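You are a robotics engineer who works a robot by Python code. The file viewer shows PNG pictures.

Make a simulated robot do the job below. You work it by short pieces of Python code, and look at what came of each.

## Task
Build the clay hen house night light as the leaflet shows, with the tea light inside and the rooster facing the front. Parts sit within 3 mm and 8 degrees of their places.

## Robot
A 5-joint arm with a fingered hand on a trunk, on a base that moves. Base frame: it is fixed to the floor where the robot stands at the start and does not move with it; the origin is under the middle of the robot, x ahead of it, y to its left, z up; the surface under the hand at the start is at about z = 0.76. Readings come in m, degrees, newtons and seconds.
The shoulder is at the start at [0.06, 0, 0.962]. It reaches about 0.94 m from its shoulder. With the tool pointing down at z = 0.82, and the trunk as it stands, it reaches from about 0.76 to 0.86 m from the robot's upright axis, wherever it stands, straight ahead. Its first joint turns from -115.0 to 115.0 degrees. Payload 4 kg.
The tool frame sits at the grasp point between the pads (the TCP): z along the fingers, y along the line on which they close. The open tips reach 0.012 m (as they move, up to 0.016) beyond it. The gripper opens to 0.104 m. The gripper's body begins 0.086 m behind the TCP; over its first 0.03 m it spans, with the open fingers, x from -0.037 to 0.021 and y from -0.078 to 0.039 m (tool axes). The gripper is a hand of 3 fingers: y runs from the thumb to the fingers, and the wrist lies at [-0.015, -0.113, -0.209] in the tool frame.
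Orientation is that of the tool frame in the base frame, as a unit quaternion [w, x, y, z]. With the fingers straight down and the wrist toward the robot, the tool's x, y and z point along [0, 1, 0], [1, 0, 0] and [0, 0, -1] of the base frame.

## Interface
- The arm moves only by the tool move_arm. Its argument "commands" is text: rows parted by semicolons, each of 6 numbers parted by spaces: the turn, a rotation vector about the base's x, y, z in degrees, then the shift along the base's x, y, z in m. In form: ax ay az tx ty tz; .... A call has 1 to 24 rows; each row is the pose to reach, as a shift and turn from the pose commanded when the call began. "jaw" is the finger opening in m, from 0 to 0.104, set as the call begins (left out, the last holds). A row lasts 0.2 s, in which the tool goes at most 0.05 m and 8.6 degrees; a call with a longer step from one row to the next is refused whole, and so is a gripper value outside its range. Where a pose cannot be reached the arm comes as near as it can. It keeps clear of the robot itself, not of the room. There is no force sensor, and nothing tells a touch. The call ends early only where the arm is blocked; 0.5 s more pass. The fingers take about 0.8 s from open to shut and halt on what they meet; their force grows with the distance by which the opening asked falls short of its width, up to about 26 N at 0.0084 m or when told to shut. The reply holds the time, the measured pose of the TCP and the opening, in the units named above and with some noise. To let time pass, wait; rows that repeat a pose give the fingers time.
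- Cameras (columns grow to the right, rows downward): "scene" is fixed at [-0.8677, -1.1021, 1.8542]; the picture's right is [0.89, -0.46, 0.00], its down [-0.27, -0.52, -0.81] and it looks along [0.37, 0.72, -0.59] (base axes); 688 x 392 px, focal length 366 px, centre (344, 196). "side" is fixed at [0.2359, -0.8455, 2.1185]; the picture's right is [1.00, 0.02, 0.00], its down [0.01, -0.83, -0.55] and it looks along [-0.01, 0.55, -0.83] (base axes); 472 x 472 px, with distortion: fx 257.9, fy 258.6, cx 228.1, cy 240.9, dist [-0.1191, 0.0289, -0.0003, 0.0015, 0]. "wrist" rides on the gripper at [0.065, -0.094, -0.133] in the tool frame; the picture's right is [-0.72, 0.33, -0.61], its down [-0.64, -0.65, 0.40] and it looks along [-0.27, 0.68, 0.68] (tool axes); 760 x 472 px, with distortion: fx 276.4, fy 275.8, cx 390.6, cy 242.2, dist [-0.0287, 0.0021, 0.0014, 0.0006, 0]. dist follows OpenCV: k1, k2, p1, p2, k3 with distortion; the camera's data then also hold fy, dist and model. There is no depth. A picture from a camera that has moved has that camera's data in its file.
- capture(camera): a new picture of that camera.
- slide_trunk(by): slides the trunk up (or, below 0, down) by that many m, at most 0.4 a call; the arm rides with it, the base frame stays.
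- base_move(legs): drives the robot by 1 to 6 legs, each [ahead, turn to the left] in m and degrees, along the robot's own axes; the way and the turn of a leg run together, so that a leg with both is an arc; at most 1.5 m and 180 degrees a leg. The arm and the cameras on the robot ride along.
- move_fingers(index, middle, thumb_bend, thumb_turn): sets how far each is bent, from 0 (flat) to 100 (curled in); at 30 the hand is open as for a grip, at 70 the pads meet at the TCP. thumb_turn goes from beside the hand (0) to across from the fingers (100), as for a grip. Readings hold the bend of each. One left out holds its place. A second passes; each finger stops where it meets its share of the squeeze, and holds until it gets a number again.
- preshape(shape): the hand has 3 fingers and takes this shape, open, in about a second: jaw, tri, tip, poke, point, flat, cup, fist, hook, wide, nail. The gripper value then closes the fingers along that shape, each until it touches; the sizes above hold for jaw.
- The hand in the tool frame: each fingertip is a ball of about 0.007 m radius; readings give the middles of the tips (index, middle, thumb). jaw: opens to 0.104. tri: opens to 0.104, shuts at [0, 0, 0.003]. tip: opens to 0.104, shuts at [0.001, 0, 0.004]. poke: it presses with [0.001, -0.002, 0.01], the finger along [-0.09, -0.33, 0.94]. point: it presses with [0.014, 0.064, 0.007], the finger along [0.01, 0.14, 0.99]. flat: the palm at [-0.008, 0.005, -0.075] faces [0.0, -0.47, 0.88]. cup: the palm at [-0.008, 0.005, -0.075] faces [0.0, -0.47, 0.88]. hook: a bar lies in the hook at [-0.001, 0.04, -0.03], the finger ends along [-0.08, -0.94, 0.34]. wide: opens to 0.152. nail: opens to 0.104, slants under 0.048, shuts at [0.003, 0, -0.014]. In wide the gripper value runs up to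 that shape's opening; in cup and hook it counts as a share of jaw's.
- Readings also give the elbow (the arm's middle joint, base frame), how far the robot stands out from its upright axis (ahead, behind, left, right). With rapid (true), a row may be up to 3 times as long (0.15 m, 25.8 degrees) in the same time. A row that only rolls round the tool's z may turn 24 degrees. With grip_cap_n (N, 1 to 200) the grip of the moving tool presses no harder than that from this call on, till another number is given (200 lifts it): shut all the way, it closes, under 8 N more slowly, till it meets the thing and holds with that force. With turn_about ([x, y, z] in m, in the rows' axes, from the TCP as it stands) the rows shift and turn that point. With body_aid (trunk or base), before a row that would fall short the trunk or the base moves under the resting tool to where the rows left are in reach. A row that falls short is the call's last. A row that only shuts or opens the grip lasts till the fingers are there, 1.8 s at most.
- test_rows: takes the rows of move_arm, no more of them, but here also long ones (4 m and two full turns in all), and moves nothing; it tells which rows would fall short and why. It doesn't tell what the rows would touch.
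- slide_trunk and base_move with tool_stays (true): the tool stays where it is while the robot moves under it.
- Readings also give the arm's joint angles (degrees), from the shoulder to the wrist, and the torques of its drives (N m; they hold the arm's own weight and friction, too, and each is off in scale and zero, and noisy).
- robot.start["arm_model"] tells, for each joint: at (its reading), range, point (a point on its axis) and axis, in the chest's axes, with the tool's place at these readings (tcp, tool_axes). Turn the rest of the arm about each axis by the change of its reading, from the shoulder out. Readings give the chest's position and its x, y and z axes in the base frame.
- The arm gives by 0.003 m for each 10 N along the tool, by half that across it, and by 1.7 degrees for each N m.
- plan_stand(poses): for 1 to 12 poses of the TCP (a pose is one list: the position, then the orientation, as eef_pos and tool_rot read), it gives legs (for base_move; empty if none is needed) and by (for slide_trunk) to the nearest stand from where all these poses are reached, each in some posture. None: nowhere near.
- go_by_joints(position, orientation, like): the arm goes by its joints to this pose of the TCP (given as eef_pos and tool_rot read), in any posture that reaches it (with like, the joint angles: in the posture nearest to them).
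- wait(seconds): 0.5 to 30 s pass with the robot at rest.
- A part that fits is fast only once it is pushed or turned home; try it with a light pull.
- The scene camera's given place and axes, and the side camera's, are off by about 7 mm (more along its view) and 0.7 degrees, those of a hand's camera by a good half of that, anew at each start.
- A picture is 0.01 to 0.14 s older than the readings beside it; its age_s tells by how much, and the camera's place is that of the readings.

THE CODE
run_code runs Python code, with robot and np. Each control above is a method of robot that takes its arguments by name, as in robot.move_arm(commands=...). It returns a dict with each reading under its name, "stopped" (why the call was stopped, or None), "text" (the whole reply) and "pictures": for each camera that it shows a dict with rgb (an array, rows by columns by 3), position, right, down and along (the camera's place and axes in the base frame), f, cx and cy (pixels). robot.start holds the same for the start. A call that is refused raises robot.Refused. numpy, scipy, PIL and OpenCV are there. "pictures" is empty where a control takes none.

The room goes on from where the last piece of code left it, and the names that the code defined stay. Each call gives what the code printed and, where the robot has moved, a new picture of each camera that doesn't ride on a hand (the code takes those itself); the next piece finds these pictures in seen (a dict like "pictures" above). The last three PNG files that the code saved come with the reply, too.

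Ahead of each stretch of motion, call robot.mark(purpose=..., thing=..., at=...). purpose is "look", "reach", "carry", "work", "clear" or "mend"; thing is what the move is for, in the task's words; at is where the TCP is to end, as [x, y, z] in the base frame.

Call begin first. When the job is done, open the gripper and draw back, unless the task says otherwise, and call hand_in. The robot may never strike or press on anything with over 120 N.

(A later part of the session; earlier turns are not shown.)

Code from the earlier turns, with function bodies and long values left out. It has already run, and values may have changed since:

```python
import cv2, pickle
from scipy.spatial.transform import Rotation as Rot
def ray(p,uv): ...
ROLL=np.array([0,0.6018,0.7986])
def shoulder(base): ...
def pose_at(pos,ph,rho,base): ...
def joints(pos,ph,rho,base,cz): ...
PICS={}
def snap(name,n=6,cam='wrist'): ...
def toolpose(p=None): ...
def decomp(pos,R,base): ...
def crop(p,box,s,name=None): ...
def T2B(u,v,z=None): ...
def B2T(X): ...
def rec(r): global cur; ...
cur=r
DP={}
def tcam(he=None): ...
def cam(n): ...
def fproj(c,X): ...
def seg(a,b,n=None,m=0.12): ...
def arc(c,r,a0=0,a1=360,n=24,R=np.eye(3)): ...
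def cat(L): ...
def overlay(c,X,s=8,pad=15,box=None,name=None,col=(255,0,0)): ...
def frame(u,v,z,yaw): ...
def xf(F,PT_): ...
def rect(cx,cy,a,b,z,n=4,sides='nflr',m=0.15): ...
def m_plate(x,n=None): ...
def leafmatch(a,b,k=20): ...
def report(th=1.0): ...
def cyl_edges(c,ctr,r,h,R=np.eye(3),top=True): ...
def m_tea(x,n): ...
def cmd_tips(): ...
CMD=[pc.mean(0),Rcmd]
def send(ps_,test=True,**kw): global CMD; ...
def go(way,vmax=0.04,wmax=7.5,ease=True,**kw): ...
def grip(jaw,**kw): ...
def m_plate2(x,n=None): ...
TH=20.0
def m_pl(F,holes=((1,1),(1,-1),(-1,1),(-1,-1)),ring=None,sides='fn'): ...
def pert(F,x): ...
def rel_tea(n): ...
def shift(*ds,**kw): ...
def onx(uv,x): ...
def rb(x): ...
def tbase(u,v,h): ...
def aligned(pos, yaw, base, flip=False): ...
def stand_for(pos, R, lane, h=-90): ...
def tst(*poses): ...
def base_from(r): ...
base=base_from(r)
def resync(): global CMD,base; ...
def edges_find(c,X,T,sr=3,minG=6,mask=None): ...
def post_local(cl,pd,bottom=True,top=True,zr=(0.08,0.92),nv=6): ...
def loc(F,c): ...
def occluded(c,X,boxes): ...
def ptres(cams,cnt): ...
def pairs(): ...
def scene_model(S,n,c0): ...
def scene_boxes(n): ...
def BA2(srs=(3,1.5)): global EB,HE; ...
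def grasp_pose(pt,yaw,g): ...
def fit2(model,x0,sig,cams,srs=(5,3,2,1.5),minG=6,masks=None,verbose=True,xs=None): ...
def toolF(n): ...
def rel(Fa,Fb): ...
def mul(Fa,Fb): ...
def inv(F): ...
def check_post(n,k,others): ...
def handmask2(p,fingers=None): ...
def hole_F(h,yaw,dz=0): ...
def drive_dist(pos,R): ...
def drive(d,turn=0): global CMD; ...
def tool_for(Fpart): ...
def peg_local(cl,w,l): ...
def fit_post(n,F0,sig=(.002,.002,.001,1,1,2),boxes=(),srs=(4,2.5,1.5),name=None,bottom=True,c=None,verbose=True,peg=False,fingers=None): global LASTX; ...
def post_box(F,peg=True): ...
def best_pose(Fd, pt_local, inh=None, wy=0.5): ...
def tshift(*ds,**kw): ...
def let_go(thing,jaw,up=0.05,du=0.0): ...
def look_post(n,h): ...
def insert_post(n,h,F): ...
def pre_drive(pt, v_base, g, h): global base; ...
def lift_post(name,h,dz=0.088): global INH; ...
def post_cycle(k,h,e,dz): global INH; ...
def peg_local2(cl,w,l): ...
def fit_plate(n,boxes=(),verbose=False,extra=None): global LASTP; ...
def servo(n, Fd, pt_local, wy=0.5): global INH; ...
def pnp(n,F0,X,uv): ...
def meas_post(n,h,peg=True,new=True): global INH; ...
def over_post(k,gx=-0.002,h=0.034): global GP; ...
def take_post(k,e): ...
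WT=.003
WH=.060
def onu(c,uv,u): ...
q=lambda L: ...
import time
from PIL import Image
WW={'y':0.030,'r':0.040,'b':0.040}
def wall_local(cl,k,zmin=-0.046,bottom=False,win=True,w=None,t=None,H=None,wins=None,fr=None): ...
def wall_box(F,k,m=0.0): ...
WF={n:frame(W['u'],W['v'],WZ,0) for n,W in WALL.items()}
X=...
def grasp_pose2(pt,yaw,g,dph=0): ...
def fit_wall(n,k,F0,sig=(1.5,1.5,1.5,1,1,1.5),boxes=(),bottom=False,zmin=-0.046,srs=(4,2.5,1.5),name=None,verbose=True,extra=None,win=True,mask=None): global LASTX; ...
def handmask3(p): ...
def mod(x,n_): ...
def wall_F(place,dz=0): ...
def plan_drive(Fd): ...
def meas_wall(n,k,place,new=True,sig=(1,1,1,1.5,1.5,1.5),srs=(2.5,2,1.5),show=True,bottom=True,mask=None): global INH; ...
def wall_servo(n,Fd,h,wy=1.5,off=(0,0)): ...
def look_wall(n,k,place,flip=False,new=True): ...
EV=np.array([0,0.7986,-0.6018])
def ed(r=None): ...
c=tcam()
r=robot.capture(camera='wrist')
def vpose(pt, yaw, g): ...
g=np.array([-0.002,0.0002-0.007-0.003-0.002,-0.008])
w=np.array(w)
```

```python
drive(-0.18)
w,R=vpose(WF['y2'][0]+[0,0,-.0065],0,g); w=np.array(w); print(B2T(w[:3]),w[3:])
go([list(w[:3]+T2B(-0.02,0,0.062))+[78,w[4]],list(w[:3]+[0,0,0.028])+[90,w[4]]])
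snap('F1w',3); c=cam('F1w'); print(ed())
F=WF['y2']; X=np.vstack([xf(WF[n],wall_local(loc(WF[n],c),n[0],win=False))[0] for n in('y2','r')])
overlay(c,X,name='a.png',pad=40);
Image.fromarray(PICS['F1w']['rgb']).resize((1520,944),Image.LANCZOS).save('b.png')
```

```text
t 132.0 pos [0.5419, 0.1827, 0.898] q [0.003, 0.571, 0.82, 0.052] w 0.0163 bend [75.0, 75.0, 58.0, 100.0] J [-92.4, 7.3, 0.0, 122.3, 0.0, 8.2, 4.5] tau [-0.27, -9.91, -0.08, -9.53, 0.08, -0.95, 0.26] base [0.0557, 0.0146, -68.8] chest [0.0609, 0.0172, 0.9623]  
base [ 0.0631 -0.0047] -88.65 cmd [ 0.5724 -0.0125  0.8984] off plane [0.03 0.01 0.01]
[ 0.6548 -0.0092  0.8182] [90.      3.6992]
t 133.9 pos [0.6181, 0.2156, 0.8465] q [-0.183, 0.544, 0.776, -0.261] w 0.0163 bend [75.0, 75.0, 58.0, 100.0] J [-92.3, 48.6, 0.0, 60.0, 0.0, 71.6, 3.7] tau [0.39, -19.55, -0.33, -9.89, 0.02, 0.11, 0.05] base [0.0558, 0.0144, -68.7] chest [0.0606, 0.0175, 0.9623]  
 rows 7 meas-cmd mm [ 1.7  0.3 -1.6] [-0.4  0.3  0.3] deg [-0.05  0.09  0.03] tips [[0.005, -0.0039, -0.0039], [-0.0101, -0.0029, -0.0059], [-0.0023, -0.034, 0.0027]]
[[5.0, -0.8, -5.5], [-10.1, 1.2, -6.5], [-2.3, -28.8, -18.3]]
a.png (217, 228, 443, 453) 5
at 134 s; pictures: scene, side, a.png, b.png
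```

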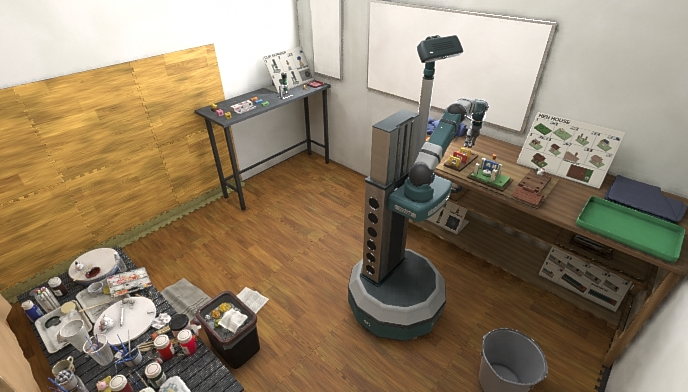

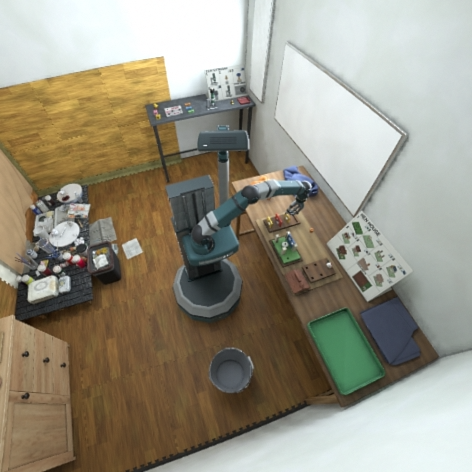

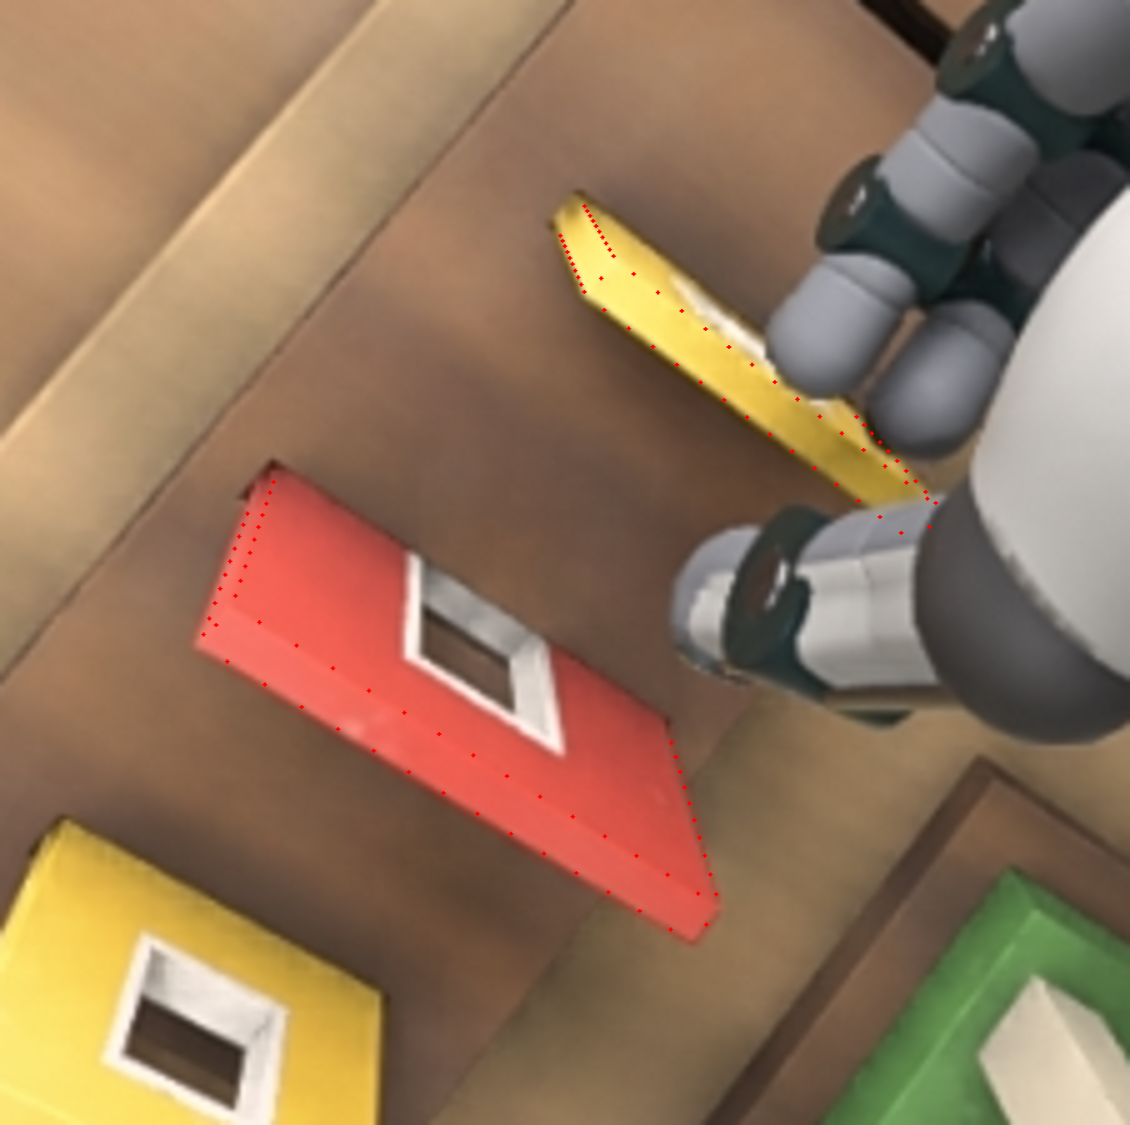

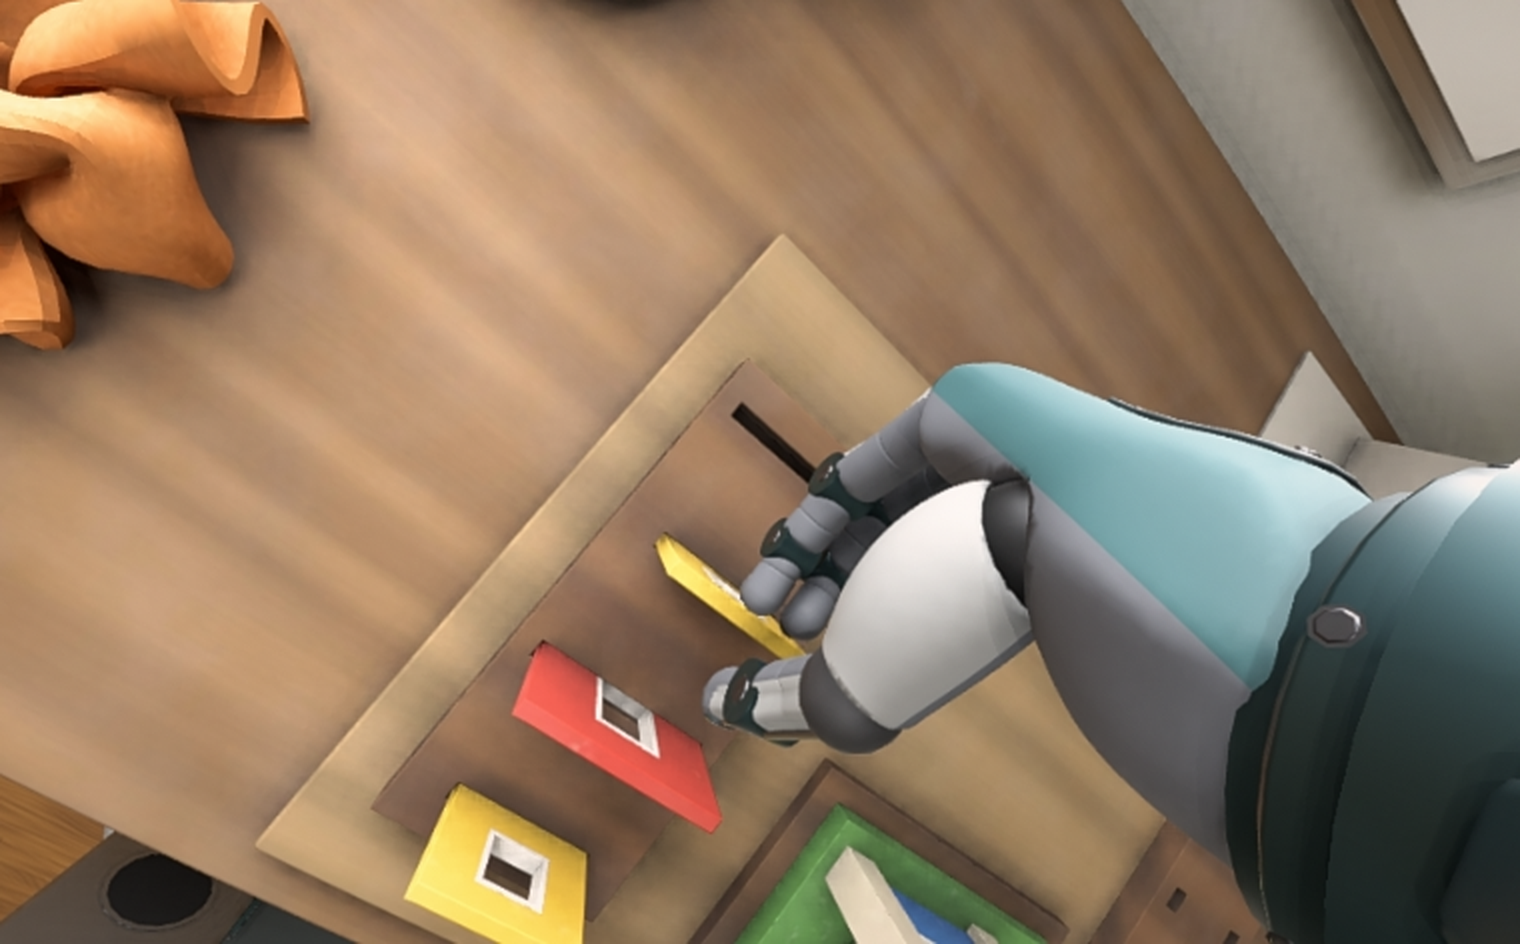

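```python
def box_sil(cl,lo,hi,step=0.004,zmin=None,inner=False):
    lo=np.array(lo,float);hi=np.array(hi,float); L=[]; vis=lambda a,s:(cl[a]>hi[a]) if s else (cl[a]<lo[a])
    for a in range(3):
        b,c_=[i for i in range(3) if i!=a]
        for sb in(0,1):
            for sc in(0,1):
                nv=int(vis(b,sb))+int(vis(c_,sc))
                if nv==1 or (inner and nv==2):
                    p=np.zeros(3);p[b]=(lo,hi)[sb][b];p[c_]=(lo,hi)[sc][c_];q_=p.copy();p[a]=lo[a];q_[a]=hi[a]
                    n=max(1,int(abs(hi[a]-lo[a])/step)); L.append(seg(p,q_,n,.5/n if n<3 else .06))
    X,T=cat(L)
    if zmin is not None: k=X[:,2]>zmin; X,T=X[k],T[k]
    return X,T
def tipmask(p,r=0.0082):
    m=handmask3(p); tc=tcam(); ft=np.array(p['reading']['fingertips'])
    for f in ft[:2]:
        P=[f,f+0.02*EV+0.004*ROLL,f+0.045*EV-0.008*ROLL,np.array([f[0],0.03,-0.075])]; uv=fproj(tc,np.array(P))
        for i in range(3): cv2.line(m,tuple(uv[i].astype(int).tolist()),tuple(uv[i+1].astype(int).tolist()),255,int(2*r/np.linalg.norm(P[i]-tc['position'])*276+3))
    return m
def fit_dp(n,X,T,mask,verbose=True,sig=(1.5,.12)):
    DP[n]=np.zeros(6); c=cam(n); t=toolpose(PICS[n])[0]
    def mod(x,n_):
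        R=Rot.from_rotvec(np.radians(x[3:])).as_matrix(); return (X-t-x[:3]/1000)@R+t,T@R
    DP[n]=fit2(mod,np.zeros(6),[sig[0]]*3+[sig[1]]*3,{n:c},(3,2,1.5),8,{n:mask},verbose)
def rack_edges(c,names):
    L=[]
    for n in names:
        F=WF[n]; X,T=xf(F,box_sil(loc(F,c),(-WT,-WW[n[0]],-WH),(WT,WW[n[0]],0),zmin=-.046)); k=~occluded(c,X,[wall_box(WF[m],m[0],.001) for m in names if m!=n]); L.append((X[k],T[k]))
    return cat(L)
n='F1w'; c=cam(n); X,T=rack_edges(c,['y1','r','y2']); fit_dp(n,X,T,tipmask(PICS[n]))
def inED(G): 
    M=np.array([[1,0,0],EV,ROLL]); return M@G[0]*1000, M@G[1]
print('wall top centre in (x,e,d)',inED(rel(toolF(n),WF['y2'])))
def fit_tip(n,f,a0,a1,r0=0.007):
    c=tcam(); c['f32']=PICS[n]['f32']; c['rgb']=PICS[n]['rgb']; v=f-c['position']; v/=np.linalg.norm(v); e1=EV-(EV@v)*v; e1/=np.linalg.norm(e1); e2=np.cross(v,e1); Rm=np.c_[e1,e2,v]
    mod=lambda x,n_:arc(f+e1*x[0]/1000+e2*x[1]/1000,r0+x[2]/1000,a0,a1,22,Rm)
    x=fit2(mod,np.zeros(3),[1.5,1.5,.4],{n:c},(3,2,1.5),5,None,True); p=f+e1*x[0]/1000+e2*x[1]/1000
    print('  tip x,e',round(p[0]*1000,2),round(p@EV*1000,2),'r',round(r0*1000+x[2],2)); return mod(x,n)[0]
ft=np.array(cur['fingertips']); A_=np.vstack([fit_tip('F0w',ft[0],95,265),fit_tip('F0w',ft[1],110,250)])
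c=tcam(); c['rgb']=PICS['F0w']['rgb']; overlay(c,A_,name='a.png',pad=20,s=12);
```

```text
fit [-0.1396 -0.6066 -0.5699  0.0836 -0.1829 -0.009 ]  sd [0.048  0.1093 0.1863 0.0977 0.073  0.0389] n 103 med px 0.08
wall top centre in (x,e,d) (array([ -1.1639, -13.1722,  11.2995]), array([[-0.0003,  1.    ,  0.    ],
       [ 1.    ,  0.0003,  0.0018],
       [ 0.0018,  0.    , -1.    ]]))
 fit [-0.7696 -0.2202  0.1353]  sd [0.1498 0.0672 0.1034] n 22 med px 0.1
  tip x,e 5.21 -1.54 r 7.14
 fit [-2.3406 -0.1253 -0.3879]  sd [0.2797 0.1237 0.2212] n 22 med px 0.29
  tip x,e -9.97 -1.11 r 6.61
a.png (349, 269, 425, 340) 12
at 134 s; pictures: a.png
```

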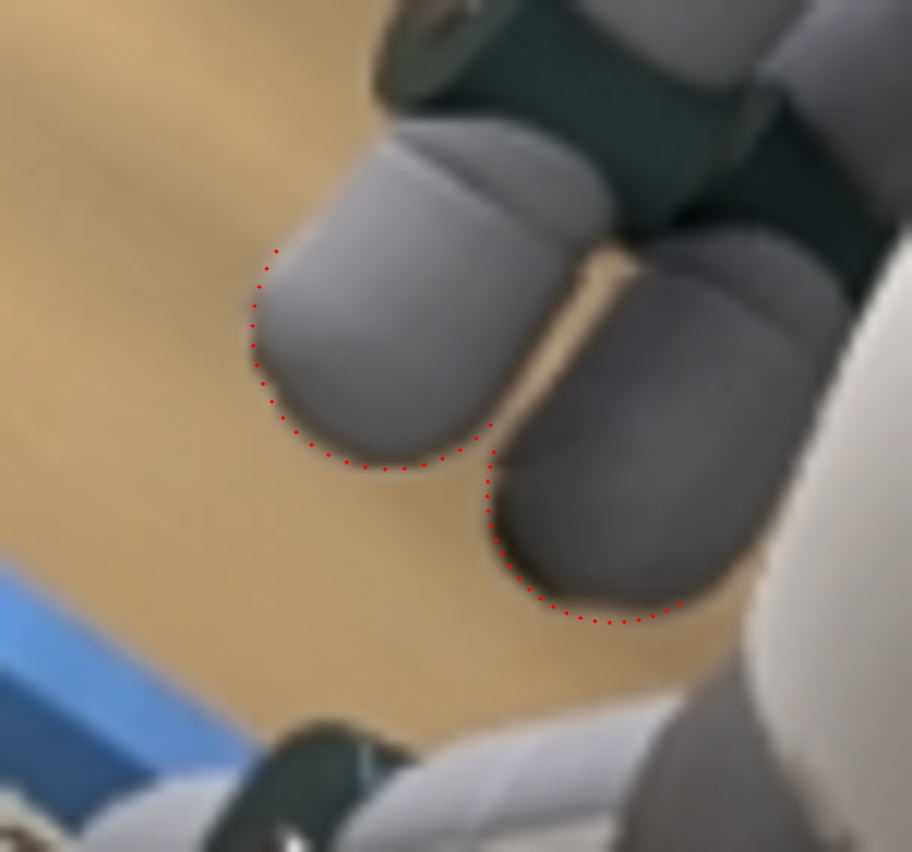

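```python
rec(robot.move_fingers(index=76.2,middle=76.2,thumb_bend=54)); print(cur['fingertips'],ed())
time.sleep(0.2); snap('F2w',3); ft=np.array(cur['fingertips']); fit_tip('F2w',ft[0],95,265); fit_tip('F2w',ft[1],110,250);
```

```text
t 134.7 pos [0.6183, 0.2156, 0.8465] q [-0.183, 0.544, 0.776, -0.261] w 0.0105 bend [76.0, 76.0, 58.0, 100.0] J [-92.3, 48.5, 0.0, 60.2, 0.0, 71.5, 3.7] tau [0.35, -19.96, -0.7, -10.04, 0.0, -0.09, 0.06] base [0.0558, 0.0144, -68.7] chest [0.0608, 0.0176, 0.9623]  
[[0.0048, -0.0052, -0.0059], [-0.0098, -0.006, -0.0069], [-0.0015, -0.0292, 0.0032]] [[4.8, -0.6, -7.8], [-9.8, -0.6, -9.1], [-1.5, -25.2, -15.0]]
 fit [-1.4271 -0.24    0.0347]  sd [0.1658 0.0781 0.1118] n 22 med px 0.15
  tip x,e 5.04 -2.03 r 7.03
 fit [-0.9949 -0.0021 -0.3892]  sd [0.261  0.1073 0.226 ] n 22 med px 0.1
  tip x,e -9.78 -1.63 r 6.61
at 135 s; pictures: scene, side
```

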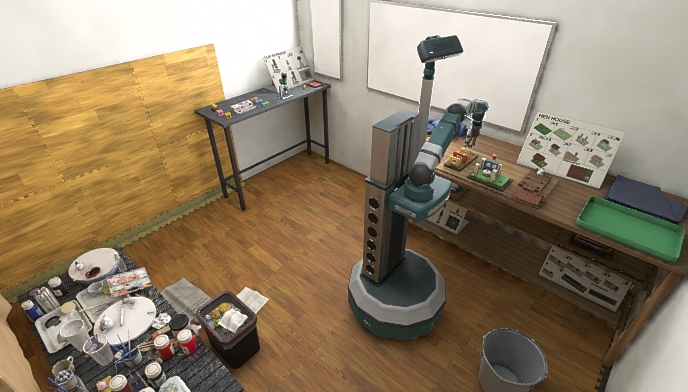

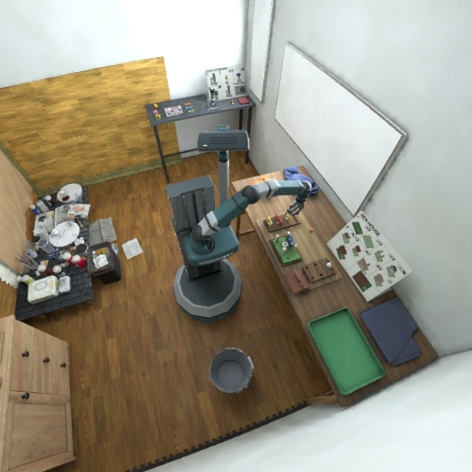

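```python
robot.mark(purpose='reach',thing='yellow left wall',at=list(CMD[0]+T2B(-0.0028,0,-0.0267)))
tshift([1,0.3,-10],[1,0.5,-22],[0,0.5,-26.7],[-2.8,0.5,-26.7])
rec(robot.move_fingers(thumb_bend=66)); print(cur['fingertips'],ed()); time.sleep(0.3)
n='F3w'; snap(n,3); c=cam(n); X,T=rack_edges(c,['y1','r']); fit_dp(n,X,T,tipmask(PICS[n]))
def fit_wall_e(n,k,F0,sig=(1.5,1.5,1,2,2,3),boxes=(),zmin=None,srs=(3,2,1.5),name=None,verbose=True):
    global LASTX
    c=cam(n); m=tipmask(PICS[n]); F=F0; x=np.zeros(6); mk=lambda x:pert(F0,np.r_[x[:3]/1000,x[3:]])
    for it in range(2):
        X,T=box_sil(loc(F,c),(-WT,-WW[k],-WH),(WT,WW[k],0),step=.0028,zmin=zmin); keep=~occluded(c,xf(F,(X,T))[0],boxes); X,T=X[keep],T[keep]
        x=fit2(lambda x,n_:xf(mk(x),(X,T)),np.zeros(6),sig,{n:c},srs if it==0 else srs[-1:],8,{n:m},verbose and it==1,x); F=mk(x)
    Xw=xf(F,(X,T))[0]; uv=fproj(c,Xw).astype(int); LASTX=Xw[m[np.clip(uv[:,1],0,471),np.clip(uv[:,0],0,759)]==0]
    if name: overlay(c,LASTX,name=name,pad=35,s=10)
    return F
F=fit_wall_e(n,'y',WF['y2'],zmin=-.046,name='a.png'); print(inED(rel(toolF(n),F)))
```

```text
t 135.8 pos [0.6168, 0.2158, 0.8195] q [-0.183, 0.544, 0.776, -0.261] w 0.0104 bend [76.0, 76.0, 58.0, 100.0] J [-92.4, 49.4, 0.0, 62.9, 0.0, 67.7, 3.8] tau [1.1, -19.81, -0.53, -9.71, 0.01, -0.05, 0.06] base [0.0558, 0.0144, -68.7] chest [0.0607, 0.0176, 0.9623]  
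 rows 4 meas-cmd mm [ 1.8  0.1 -1.2] [ 1.1  1.  -0. ] deg [-0.11  0.01 -0.03] tips [[0.0048, -0.0052, -0.0059], [-0.0098, -0.006, -0.0069], [-0.0015, -0.0292, 0.0032]]
t 137.1 pos [0.6181, 0.2163, 0.8217] q [-0.18, 0.545, 0.777, -0.258] w 0.0043 bend [75.0, 76.0, 66.0, 100.0] J [-92.3, 49.2, 0.0, 62.7, 0.0, 67.8, 3.7] tau [-1.0, -15.55, -0.37, -5.02, -0.03, 0.83, 0.11] base [0.0558, 0.0144, -68.8] chest [0.0607, 0.0174, 0.9623]  
[[0.0051, -0.0026, -0.0039], [-0.0103, -0.0037, -0.0072], [0.0011, -0.0191, 0.0042]] [[5.1, 0.3, -4.7], [-10.3, 1.4, -8.0], [1.1, -17.8, -8.1]]
 fit [ 0.4525 -0.2966 -0.4729  0.0062 -0.0158 -0.    ]  sd [0.0973 0.1146 0.2318 0.0999 0.1054 0.0504] n 59 med px 0.04
 fit [ 2.7183  1.5547 -0.2015 -0.5165  2.7989 -0.0062]  sd [0.4878 0.7148 0.9871 1.9582 0.3511 0.8165] n 23 med px 0.03
a.png (296, 242, 398, 341) 10
(array([ -0.8458,  -9.2055, -11.6158]), array([[-0.0005,  1.    , -0.0076],
       [ 0.9985,  0.0009,  0.0543],
       [ 0.0543, -0.0075, -0.9985]]))
at 137 s; pictures: scene, side, a.png
```

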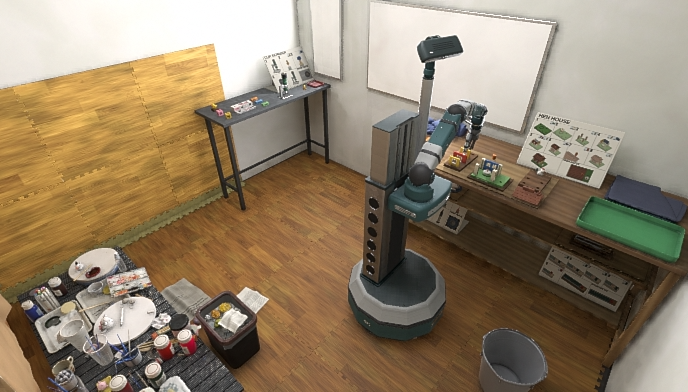

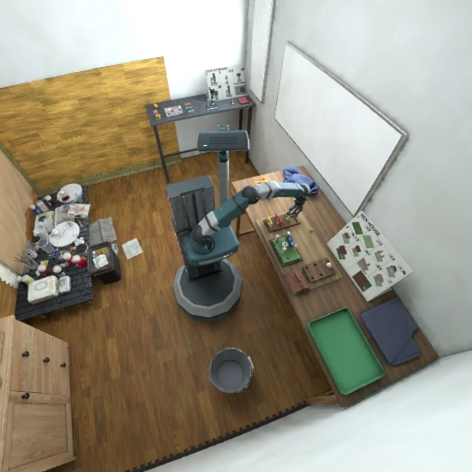

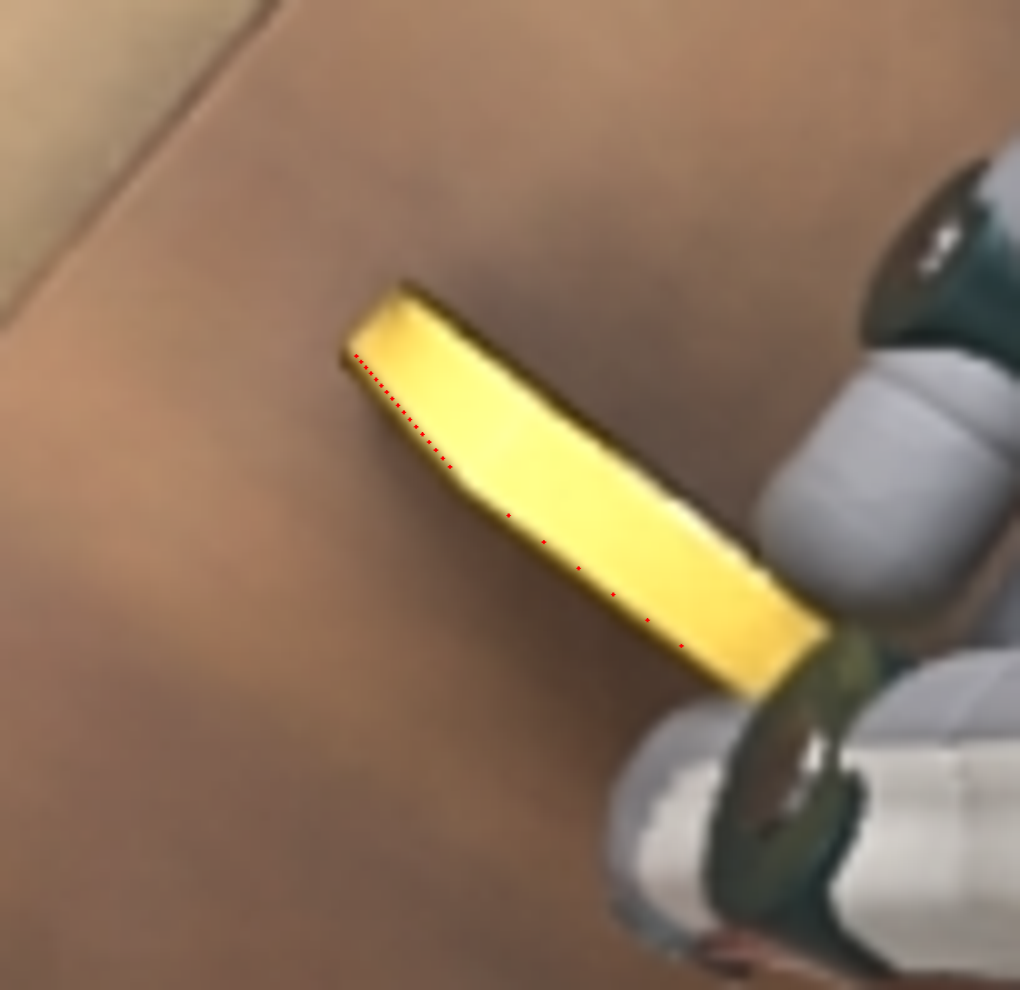

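```python
tc=tcam(); tc['rgb']=PICS['F3w']['rgb']
def ed2t(x,e,d): return np.array([x,0,0])/1000+EV*e/1000+ROLL*d/1000
def onxplane(uv,x):
    d=ray(tc,uv)[0]; o=tc['position']; p=o+d*(x-o[0])/d[0]; return np.round([p[0]*1000,p@EV*1000,p@ROLL*1000],1)
for x in(0.007,0.008,0.009,0.010): print(x,onxplane([373.3,320.3],x))
ft=np.array(cur['fingertips']); pts=[]
for f in ft:
    v=f-tc['position']; v/=np.linalg.norm(v); e1=EV-(EV@v)*v; e1/=np.linalg.norm(e1); pts.append(arc(f,0.007,0,360,30,np.c_[e1,np.cross(v,e1),v])[0])
G=rel(toolF('F3w'),F); pts.append(xf(G,box_sil(loc(G,tc),(-WT,-.03,-.05),(WT,.03,0),step=.003,inner=True))[0])
overlay(tc,np.vstack(pts),box=(315,245,445,360),name='a.png',s=10);
```

```text
0.007 [  7.  -13.9 -23.8]
0.008 [  8.  -13.6 -26.1]
0.009 [  9.  -13.3 -28.5]
0.01 [ 10.  -13.  -30.8]
a.png (315, 245, 445, 360) 10
at 137 s; pictures: a.png
```

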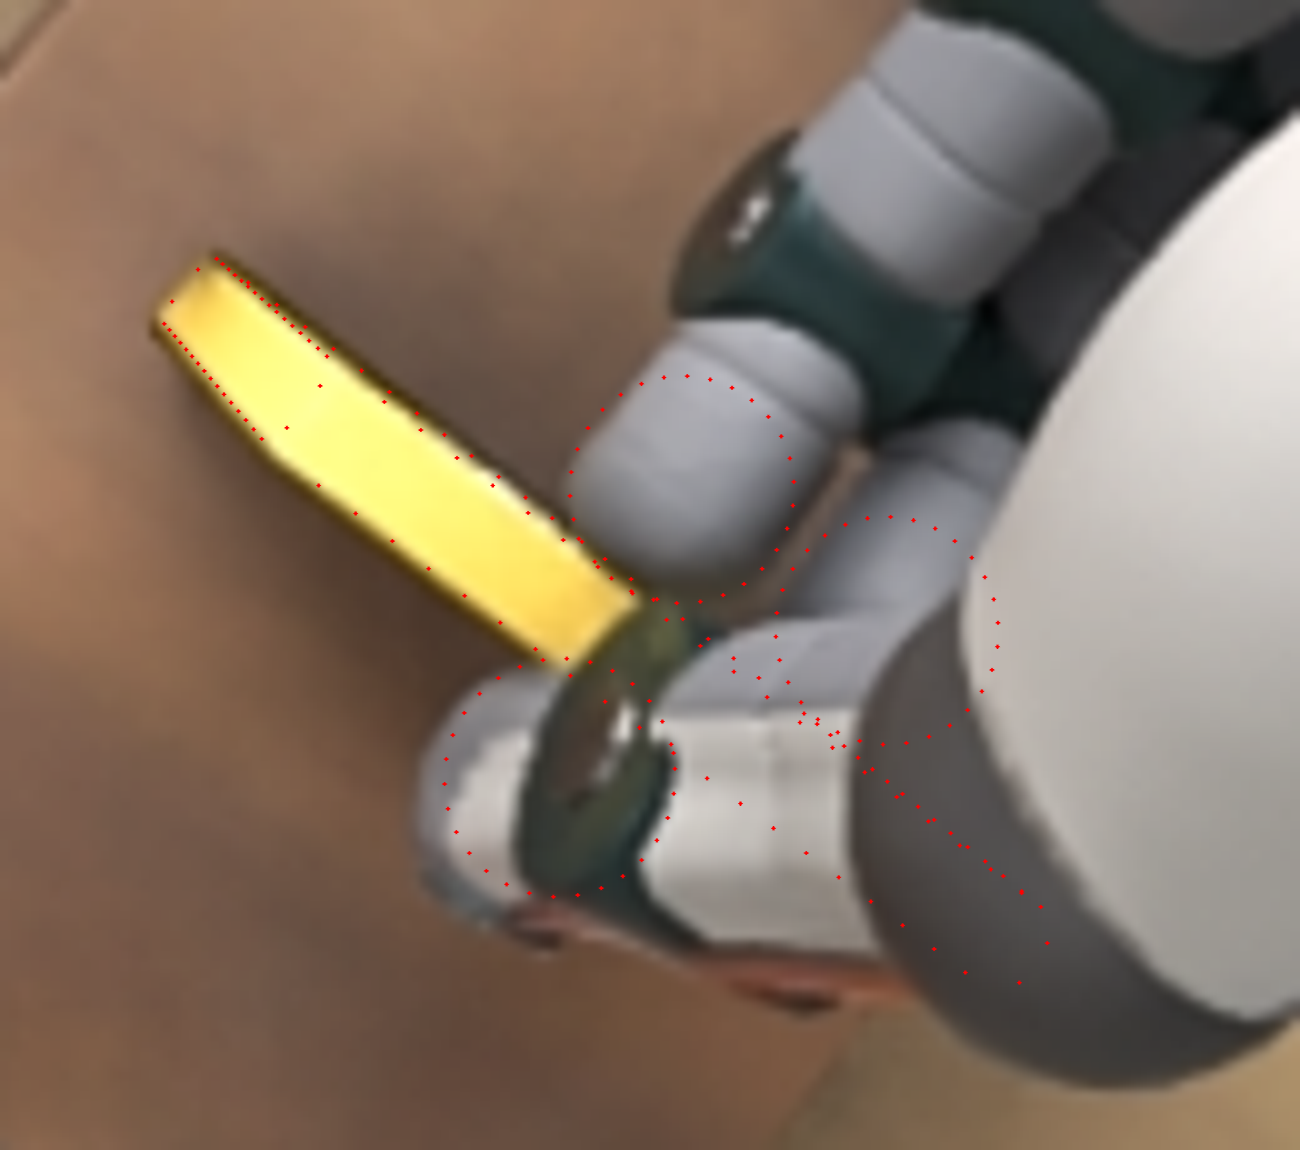

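```python
robot.mark(purpose='carry',thing='yellow left wall',at=list(CMD[0]+[0,0,0.009]))
tshift([0.5,0,4],[1.0,0,9])
n='F4w'; snap(n,3); c=cam(n); X,T=rack_edges(c,['y1','r']); fit_dp(n,X,T,tipmask(PICS[n])); print(ed())
def tipmask(p,r=0.0075):
    m=handmask3(p); tc=tcam(); ft=np.array(p['reading']['fingertips'])
    for f in ft[:2]:
        P=[f,f+0.02*EV+0.004*ROLL,f+0.045*EV-0.008*ROLL,np.array([f[0],0.03,-0.075])]; uv=fproj(tc,np.array(P))
        for i in range(3): cv2.line(m,tuple(uv[i].astype(int).tolist()),tuple(uv[i+1].astype(int).tolist()),255,int(2*r/np.linalg.norm(P[i]-tc['position'])*276+3))
    return m
G=rel(toolF('F3w'),F); F0=mul(toolF(n),G)
overlay(cam(n),xf(F0,box_sil(loc(F0,cam(n)),(-WT,-.03,-.06),(WT,.03,0),step=.003,inner=True))[0],box=(305,235,445,360),name='a.png',s=9);
```

```text
t 138.0 pos [0.6177, 0.2155, 0.828] q [-0.182, 0.546, 0.776, -0.258] w 0.0044 bend [75.0, 75.0, 70.0, 100.0] J [-92.3, 48.9, 0.0, 62.3, 0.0, 68.7, 3.9] tau [-0.03, -19.25, -0.47, -8.8, -0.04, 1.19, -0.03] base [0.0558, 0.0144, -68.7] chest [0.0618, 0.0177, 0.9616]  
 rows 2 meas-cmd mm [ 2.6  0.  -1.8] [ 1.1  0.3 -0.5] deg [ 0.07 -0.22 -0.11] tips [[0.0064, -0.0048, -0.0037], [-0.01, -0.0034, -0.0062], [0.0002, -0.0199, 0.0048]]
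 fit [ 0.119   0.1714  0.276   0.0365  0.0151 -0.0263]  sd [0.1043 0.1218 0.2434 0.1    0.1053 0.0504] n 62 med px 0.06
[[6.4, -1.6, -5.8], [-10.0, 1.0, -7.0], [0.2, -18.8, -8.1]]
a.png (305, 235, 445, 360) 9
at 138 s; pictures: scene, side, a.png
```

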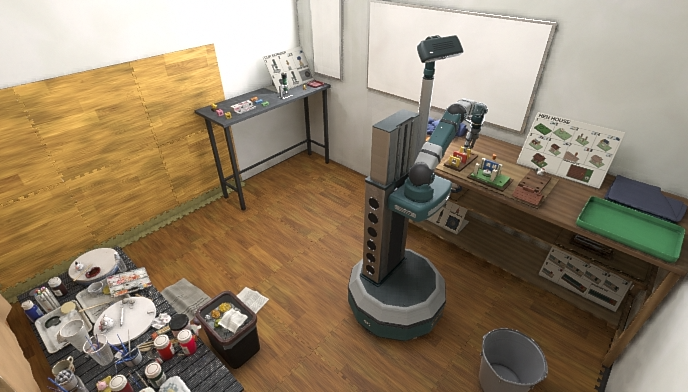

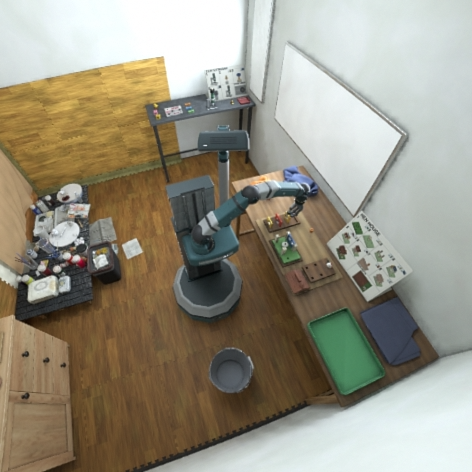

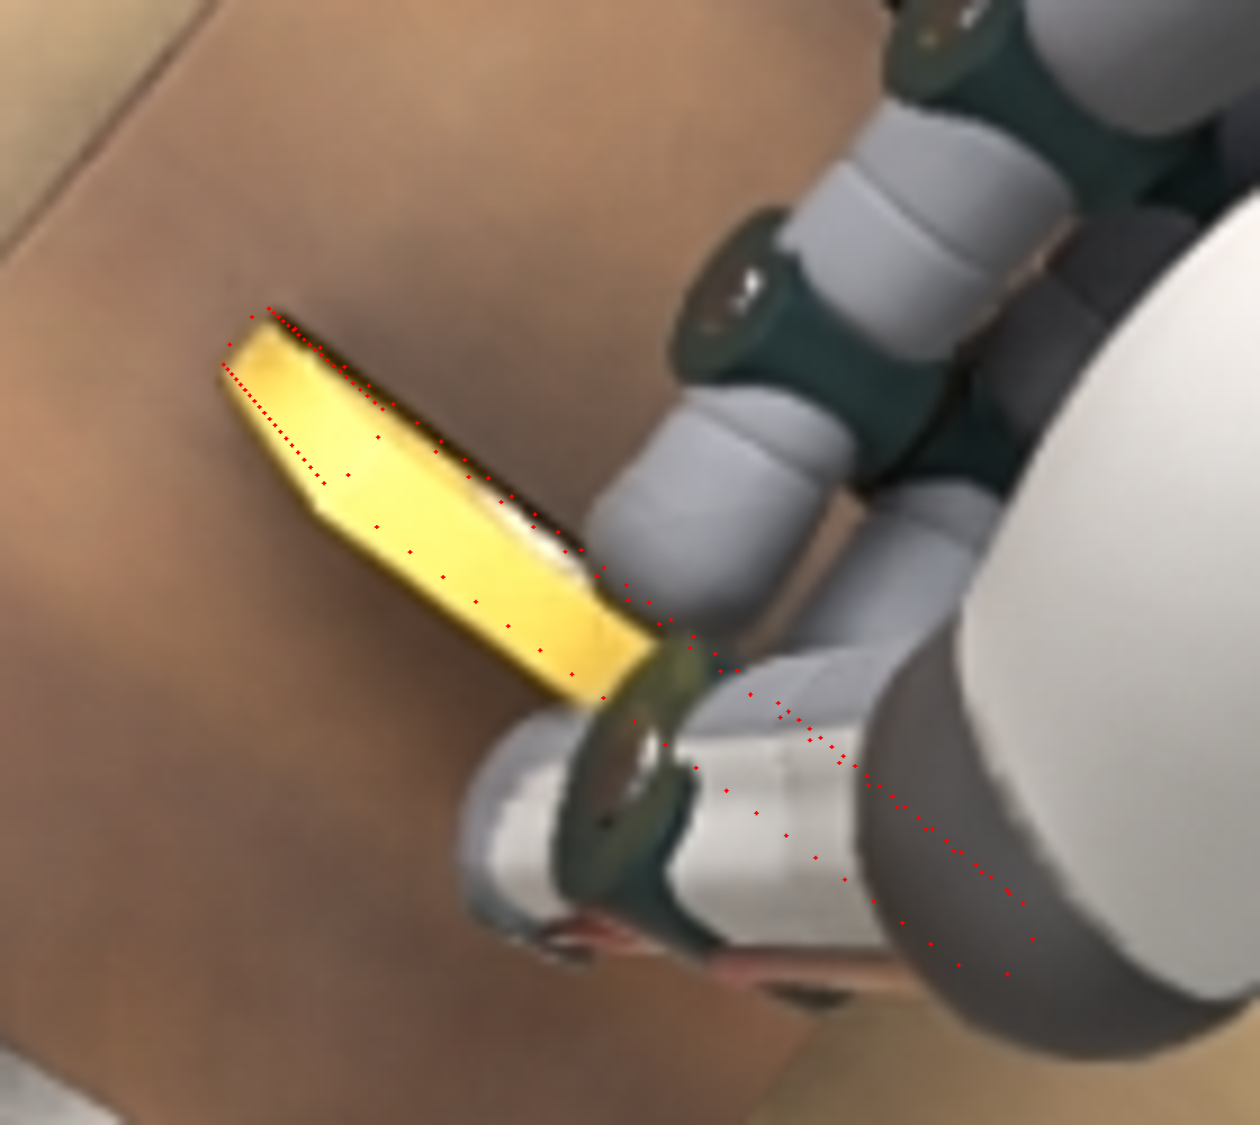

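```python
robot.mark(purpose='mend',thing='yellow left wall',at=list(CMD[0]+[0,0,0.02]))
tshift([-0.5,0,-4],[-1.0,0,-7])
rec(robot.move_fingers(thumb_bend=54))
tshift([4,0,1],[3,0,12],[-6,0,30])
rec(robot.move_fingers(index=60,middle=60,thumb_bend=74)); print(cur['fingertips'],ed()); time.sleep(0.3)
n='F5w'; snap(n,3); c=cam(n); X,T=rack_edges(c,['y1','r']); fit_dp(n,X,T,tipmask(PICS[n]))
def tipcircles(ft,r=0.007):
    tc=tcam(); pts=[]
    for f in np.array(ft):
        v=f-tc['position']; v/=np.linalg.norm(v); e1=EV-(EV@v)*v; e1/=np.linalg.norm(e1); pts.append(arc(f,r,0,360,30,np.c_[e1,np.cross(v,e1),v])[0])
    return np.vstack(pts)
tc=tcam(); tc['rgb']=PICS[n]['rgb']; G=rel(toolF(n),WF['y2'])
overlay(tc,np.vstack([tipcircles(cur['fingertips']),xf(G,box_sil(loc(G,tc),(-WT,-.03,-.05),(WT,.03,0),step=.003))[0]]),box=(305,215,465,360),name='a.png',s=8);
```

```text
t 138.9 pos [0.6173, 0.2152, 0.8235] q [-0.182, 0.545, 0.777, -0.258] w 0.005 bend [75.0, 76.0, 70.0, 100.0] J [-92.4, 49.2, 0.0, 62.6, 0.0, 68.0, 3.8] tau [0.98, -16.08, -0.14, -7.56, -0.01, 0.58, -0.02] base [0.0558, 0.0144, -68.7] chest [0.0614, 0.0175, 0.9617]  
 rows 2 meas-cmd mm [2.6 1.8 0.4] [1.6 0.4 2. ] deg [ 0.09 -0.2  -0.09] tips [[0.0048, -0.0051, -0.0035], [-0.0105, -0.0041, -0.006], [0.0001, -0.0212, 0.0044]]
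t 140.2 pos [0.6163, 0.2149, 0.8207] q [-0.183, 0.545, 0.776, -0.26] w 0.0106 bend [76.0, 76.0, 58.0, 100.0] J [-92.3, 49.3, 0.0, 62.8, 0.0, 68.0, 3.8] tau [0.49, -19.15, -0.78, -9.66, 0.0, -0.01, 0.1] base [0.0558, 0.0144, -68.7] chest [0.0615, 0.0175, 0.9616]  
t 141.3 pos [0.6109, 0.2129, 0.8504] q [-0.183, 0.545, 0.776, -0.259] w 0.0105 bend [76.0, 76.0, 58.0, 100.0] J [-92.4, 46.3, 0.0, 63.3, 0.0, 70.4, 3.9] tau [0.2, -18.77, -0.26, -10.38, -0.03, 0.12, 0.11] base [0.0558, 0.0144, -68.7] chest [0.0617, 0.0175, 0.9616]  
 rows 3 meas-cmd mm [ 2.3  0.7 -1.5] [ 0.9  0.1 -1.1] deg [ 0.11 -0.07 -0.1 ] tips [[0.0048, -0.0058, -0.0057], [-0.0095, -0.0044, -0.0079], [-0.0015, -0.0292, 0.0029]]
t 142.2 pos [0.6108, 0.2133, 0.8498] q [-0.184, 0.545, 0.776, -0.261] w 0.0055 bend [60.0, 60.0, 73.0, 100.0] J [-92.5, 46.4, 0.0, 63.1, 0.0, 70.6, 3.9] tau [0.45, -18.78, -0.38, -10.03, -0.03, -0.08, 0.12] base [0.0558, 0.0144, -68.7] chest [0.0615, 0.0175, 0.9616]  
[[0.0059, 0.0202, 0.003], [-0.0114, 0.0205, 0.0038], [0.0022, 0.0004, 0.0016]] [[5.9, 14.3, 14.6], [-11.4, 14.1, 15.4], [2.2, -0.6, 1.5]]
 fit [-1.5564  0.1006 -0.1     0.0735 -0.2208 -0.0464]  sd [0.0837 0.1282 0.2531 0.0958 0.0803 0.0505] n 84 med px 0.07
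a.png (305, 215, 465, 360) 7
at 142 s; pictures: scene, side, a.png
```

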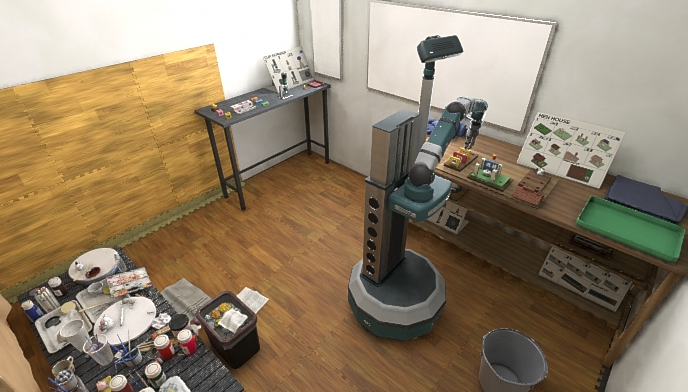

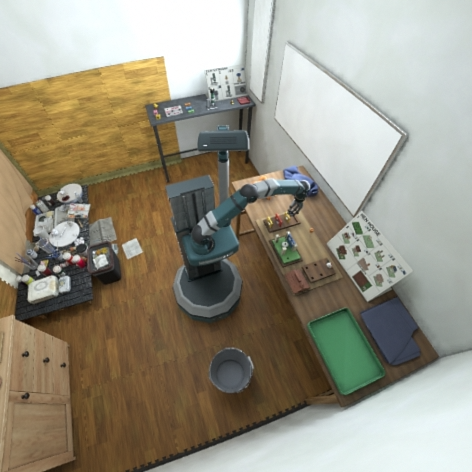

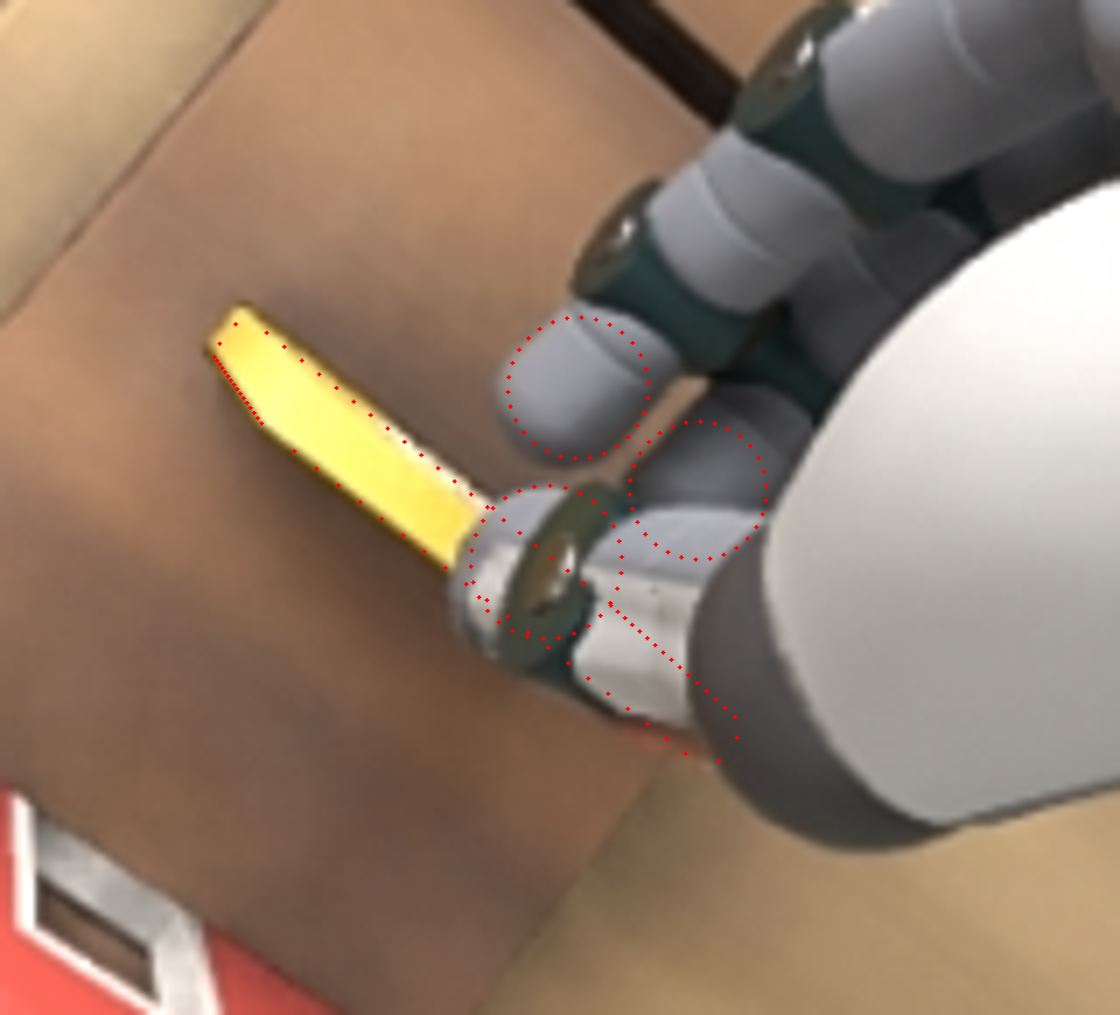

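```python
ims=[]
for n in('F0w','F2w','F3w','E9w','E2w','E6w','F5w'):
    p=PICS[n]; f=np.array(p['reading']['fingertips'][2]); uv=fproj(tc,f[None])[0]; x0,y0=int(uv[0]-22),int(uv[1]-28)
    im=np.array(crop(p,(x0,y0,x0+52,y0+52),7)); 
    # where the disc's centre would be for link slants of -20..20 degrees
    for a in(-20,-10,0,10,20):
        J=f+0.0205*(EV*np.sin(np.radians(a))-ROLL*np.cos(np.radians(a)))+[0.0085,0,0]; q_=fproj(tc,J[None])[0]
        cv2.circle(im,(int((q_[0]+.5-x0)*7),int((q_[1]+.5-y0)*7)),3,(255,0,0) if a else (0,255,0),-1)
    C=fproj(tc,tipcircles([f],.008))
    for q_ in C: cv2.circle(im,(int((q_[0]+.5-x0)*7),int((q_[1]+.5-y0)*7)),1,(0,0,255),-1)
    cv2.putText(im,n+' %.1f %.1f'%(f@EV*1000,f@ROLL*1000),(5,20),0,.6,(255,255,255),2); ims.append(im)
ims.append(np.zeros_like(ims[0])); Image.fromarray(np.vstack([np.hstack(ims[:4]),np.hstack(ims[4:])])).save('a.png')
```

```text
at 142 s; pictures: a.png
```

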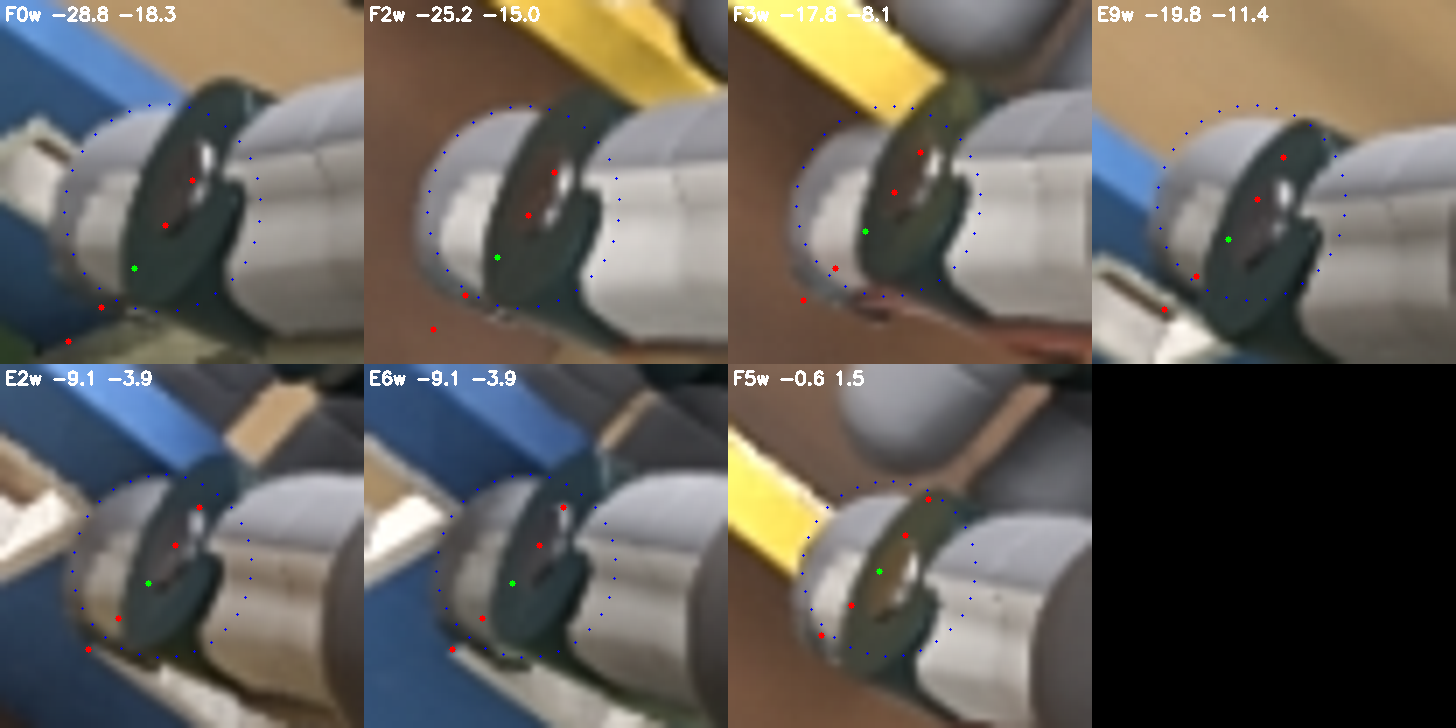

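```python
robot.mark(purpose='mend',thing='yellow left wall',at=list(CMD[0]+T2B(-0.02,0,0.014)))
tshift([-8,0,10],[-20,0,14])
rec(robot.preshape(shape='hook')); print(cur['fingertips'],ed())
```

```text
t 143.0 pos [0.5906, 0.2063, 0.8664] q [-0.181, 0.541, 0.779, -0.261] w 0.0059 bend [60.0, 60.0, 74.0, 100.0] J [-92.5, 41.5, 0.0, 69.1, 0.0, 69.4, 3.5] tau [0.31, -17.51, -0.66, -10.33, 0.05, 0.05, 0.15] base [0.0558, 0.0144, -68.7] chest [0.0614, 0.0175, 0.9616]  
 rows 2 meas-cmd mm [ 1.2  0.1 -1.8] [-0.6  0.4  0.9] deg [-0.01 -0.02  0.32] tips [[0.0059, 0.0202, 0.003], [-0.0114, 0.0205, 0.0038], [0.0022, 0.0004, 0.0016]]
t 144.6 pos [0.591, 0.2064, 0.8664] q [-0.181, 0.541, 0.779, -0.261] w 0.0401 bend [57.0, 49.0, 76.0, 14.0] J [-92.5, 41.6, 0.0, 69.0, 0.0, 69.5, 3.5] tau [0.51, -18.2, 0.06, -10.45, 0.06, -0.03, 0.11] base [0.0558, 0.0144, -68.7] chest [0.0615, 0.0175, 0.9616]  
[[0.0079, 0.0344, -0.0152], [-0.0099, 0.0403, -0.0071], [0.0489, 0.0491, -0.0419]] [[7.9, 36.6, 8.6], [-9.9, 36.5, 18.6], [48.9, 64.4, -3.9]]
at 145 s; pictures: scene, side
```

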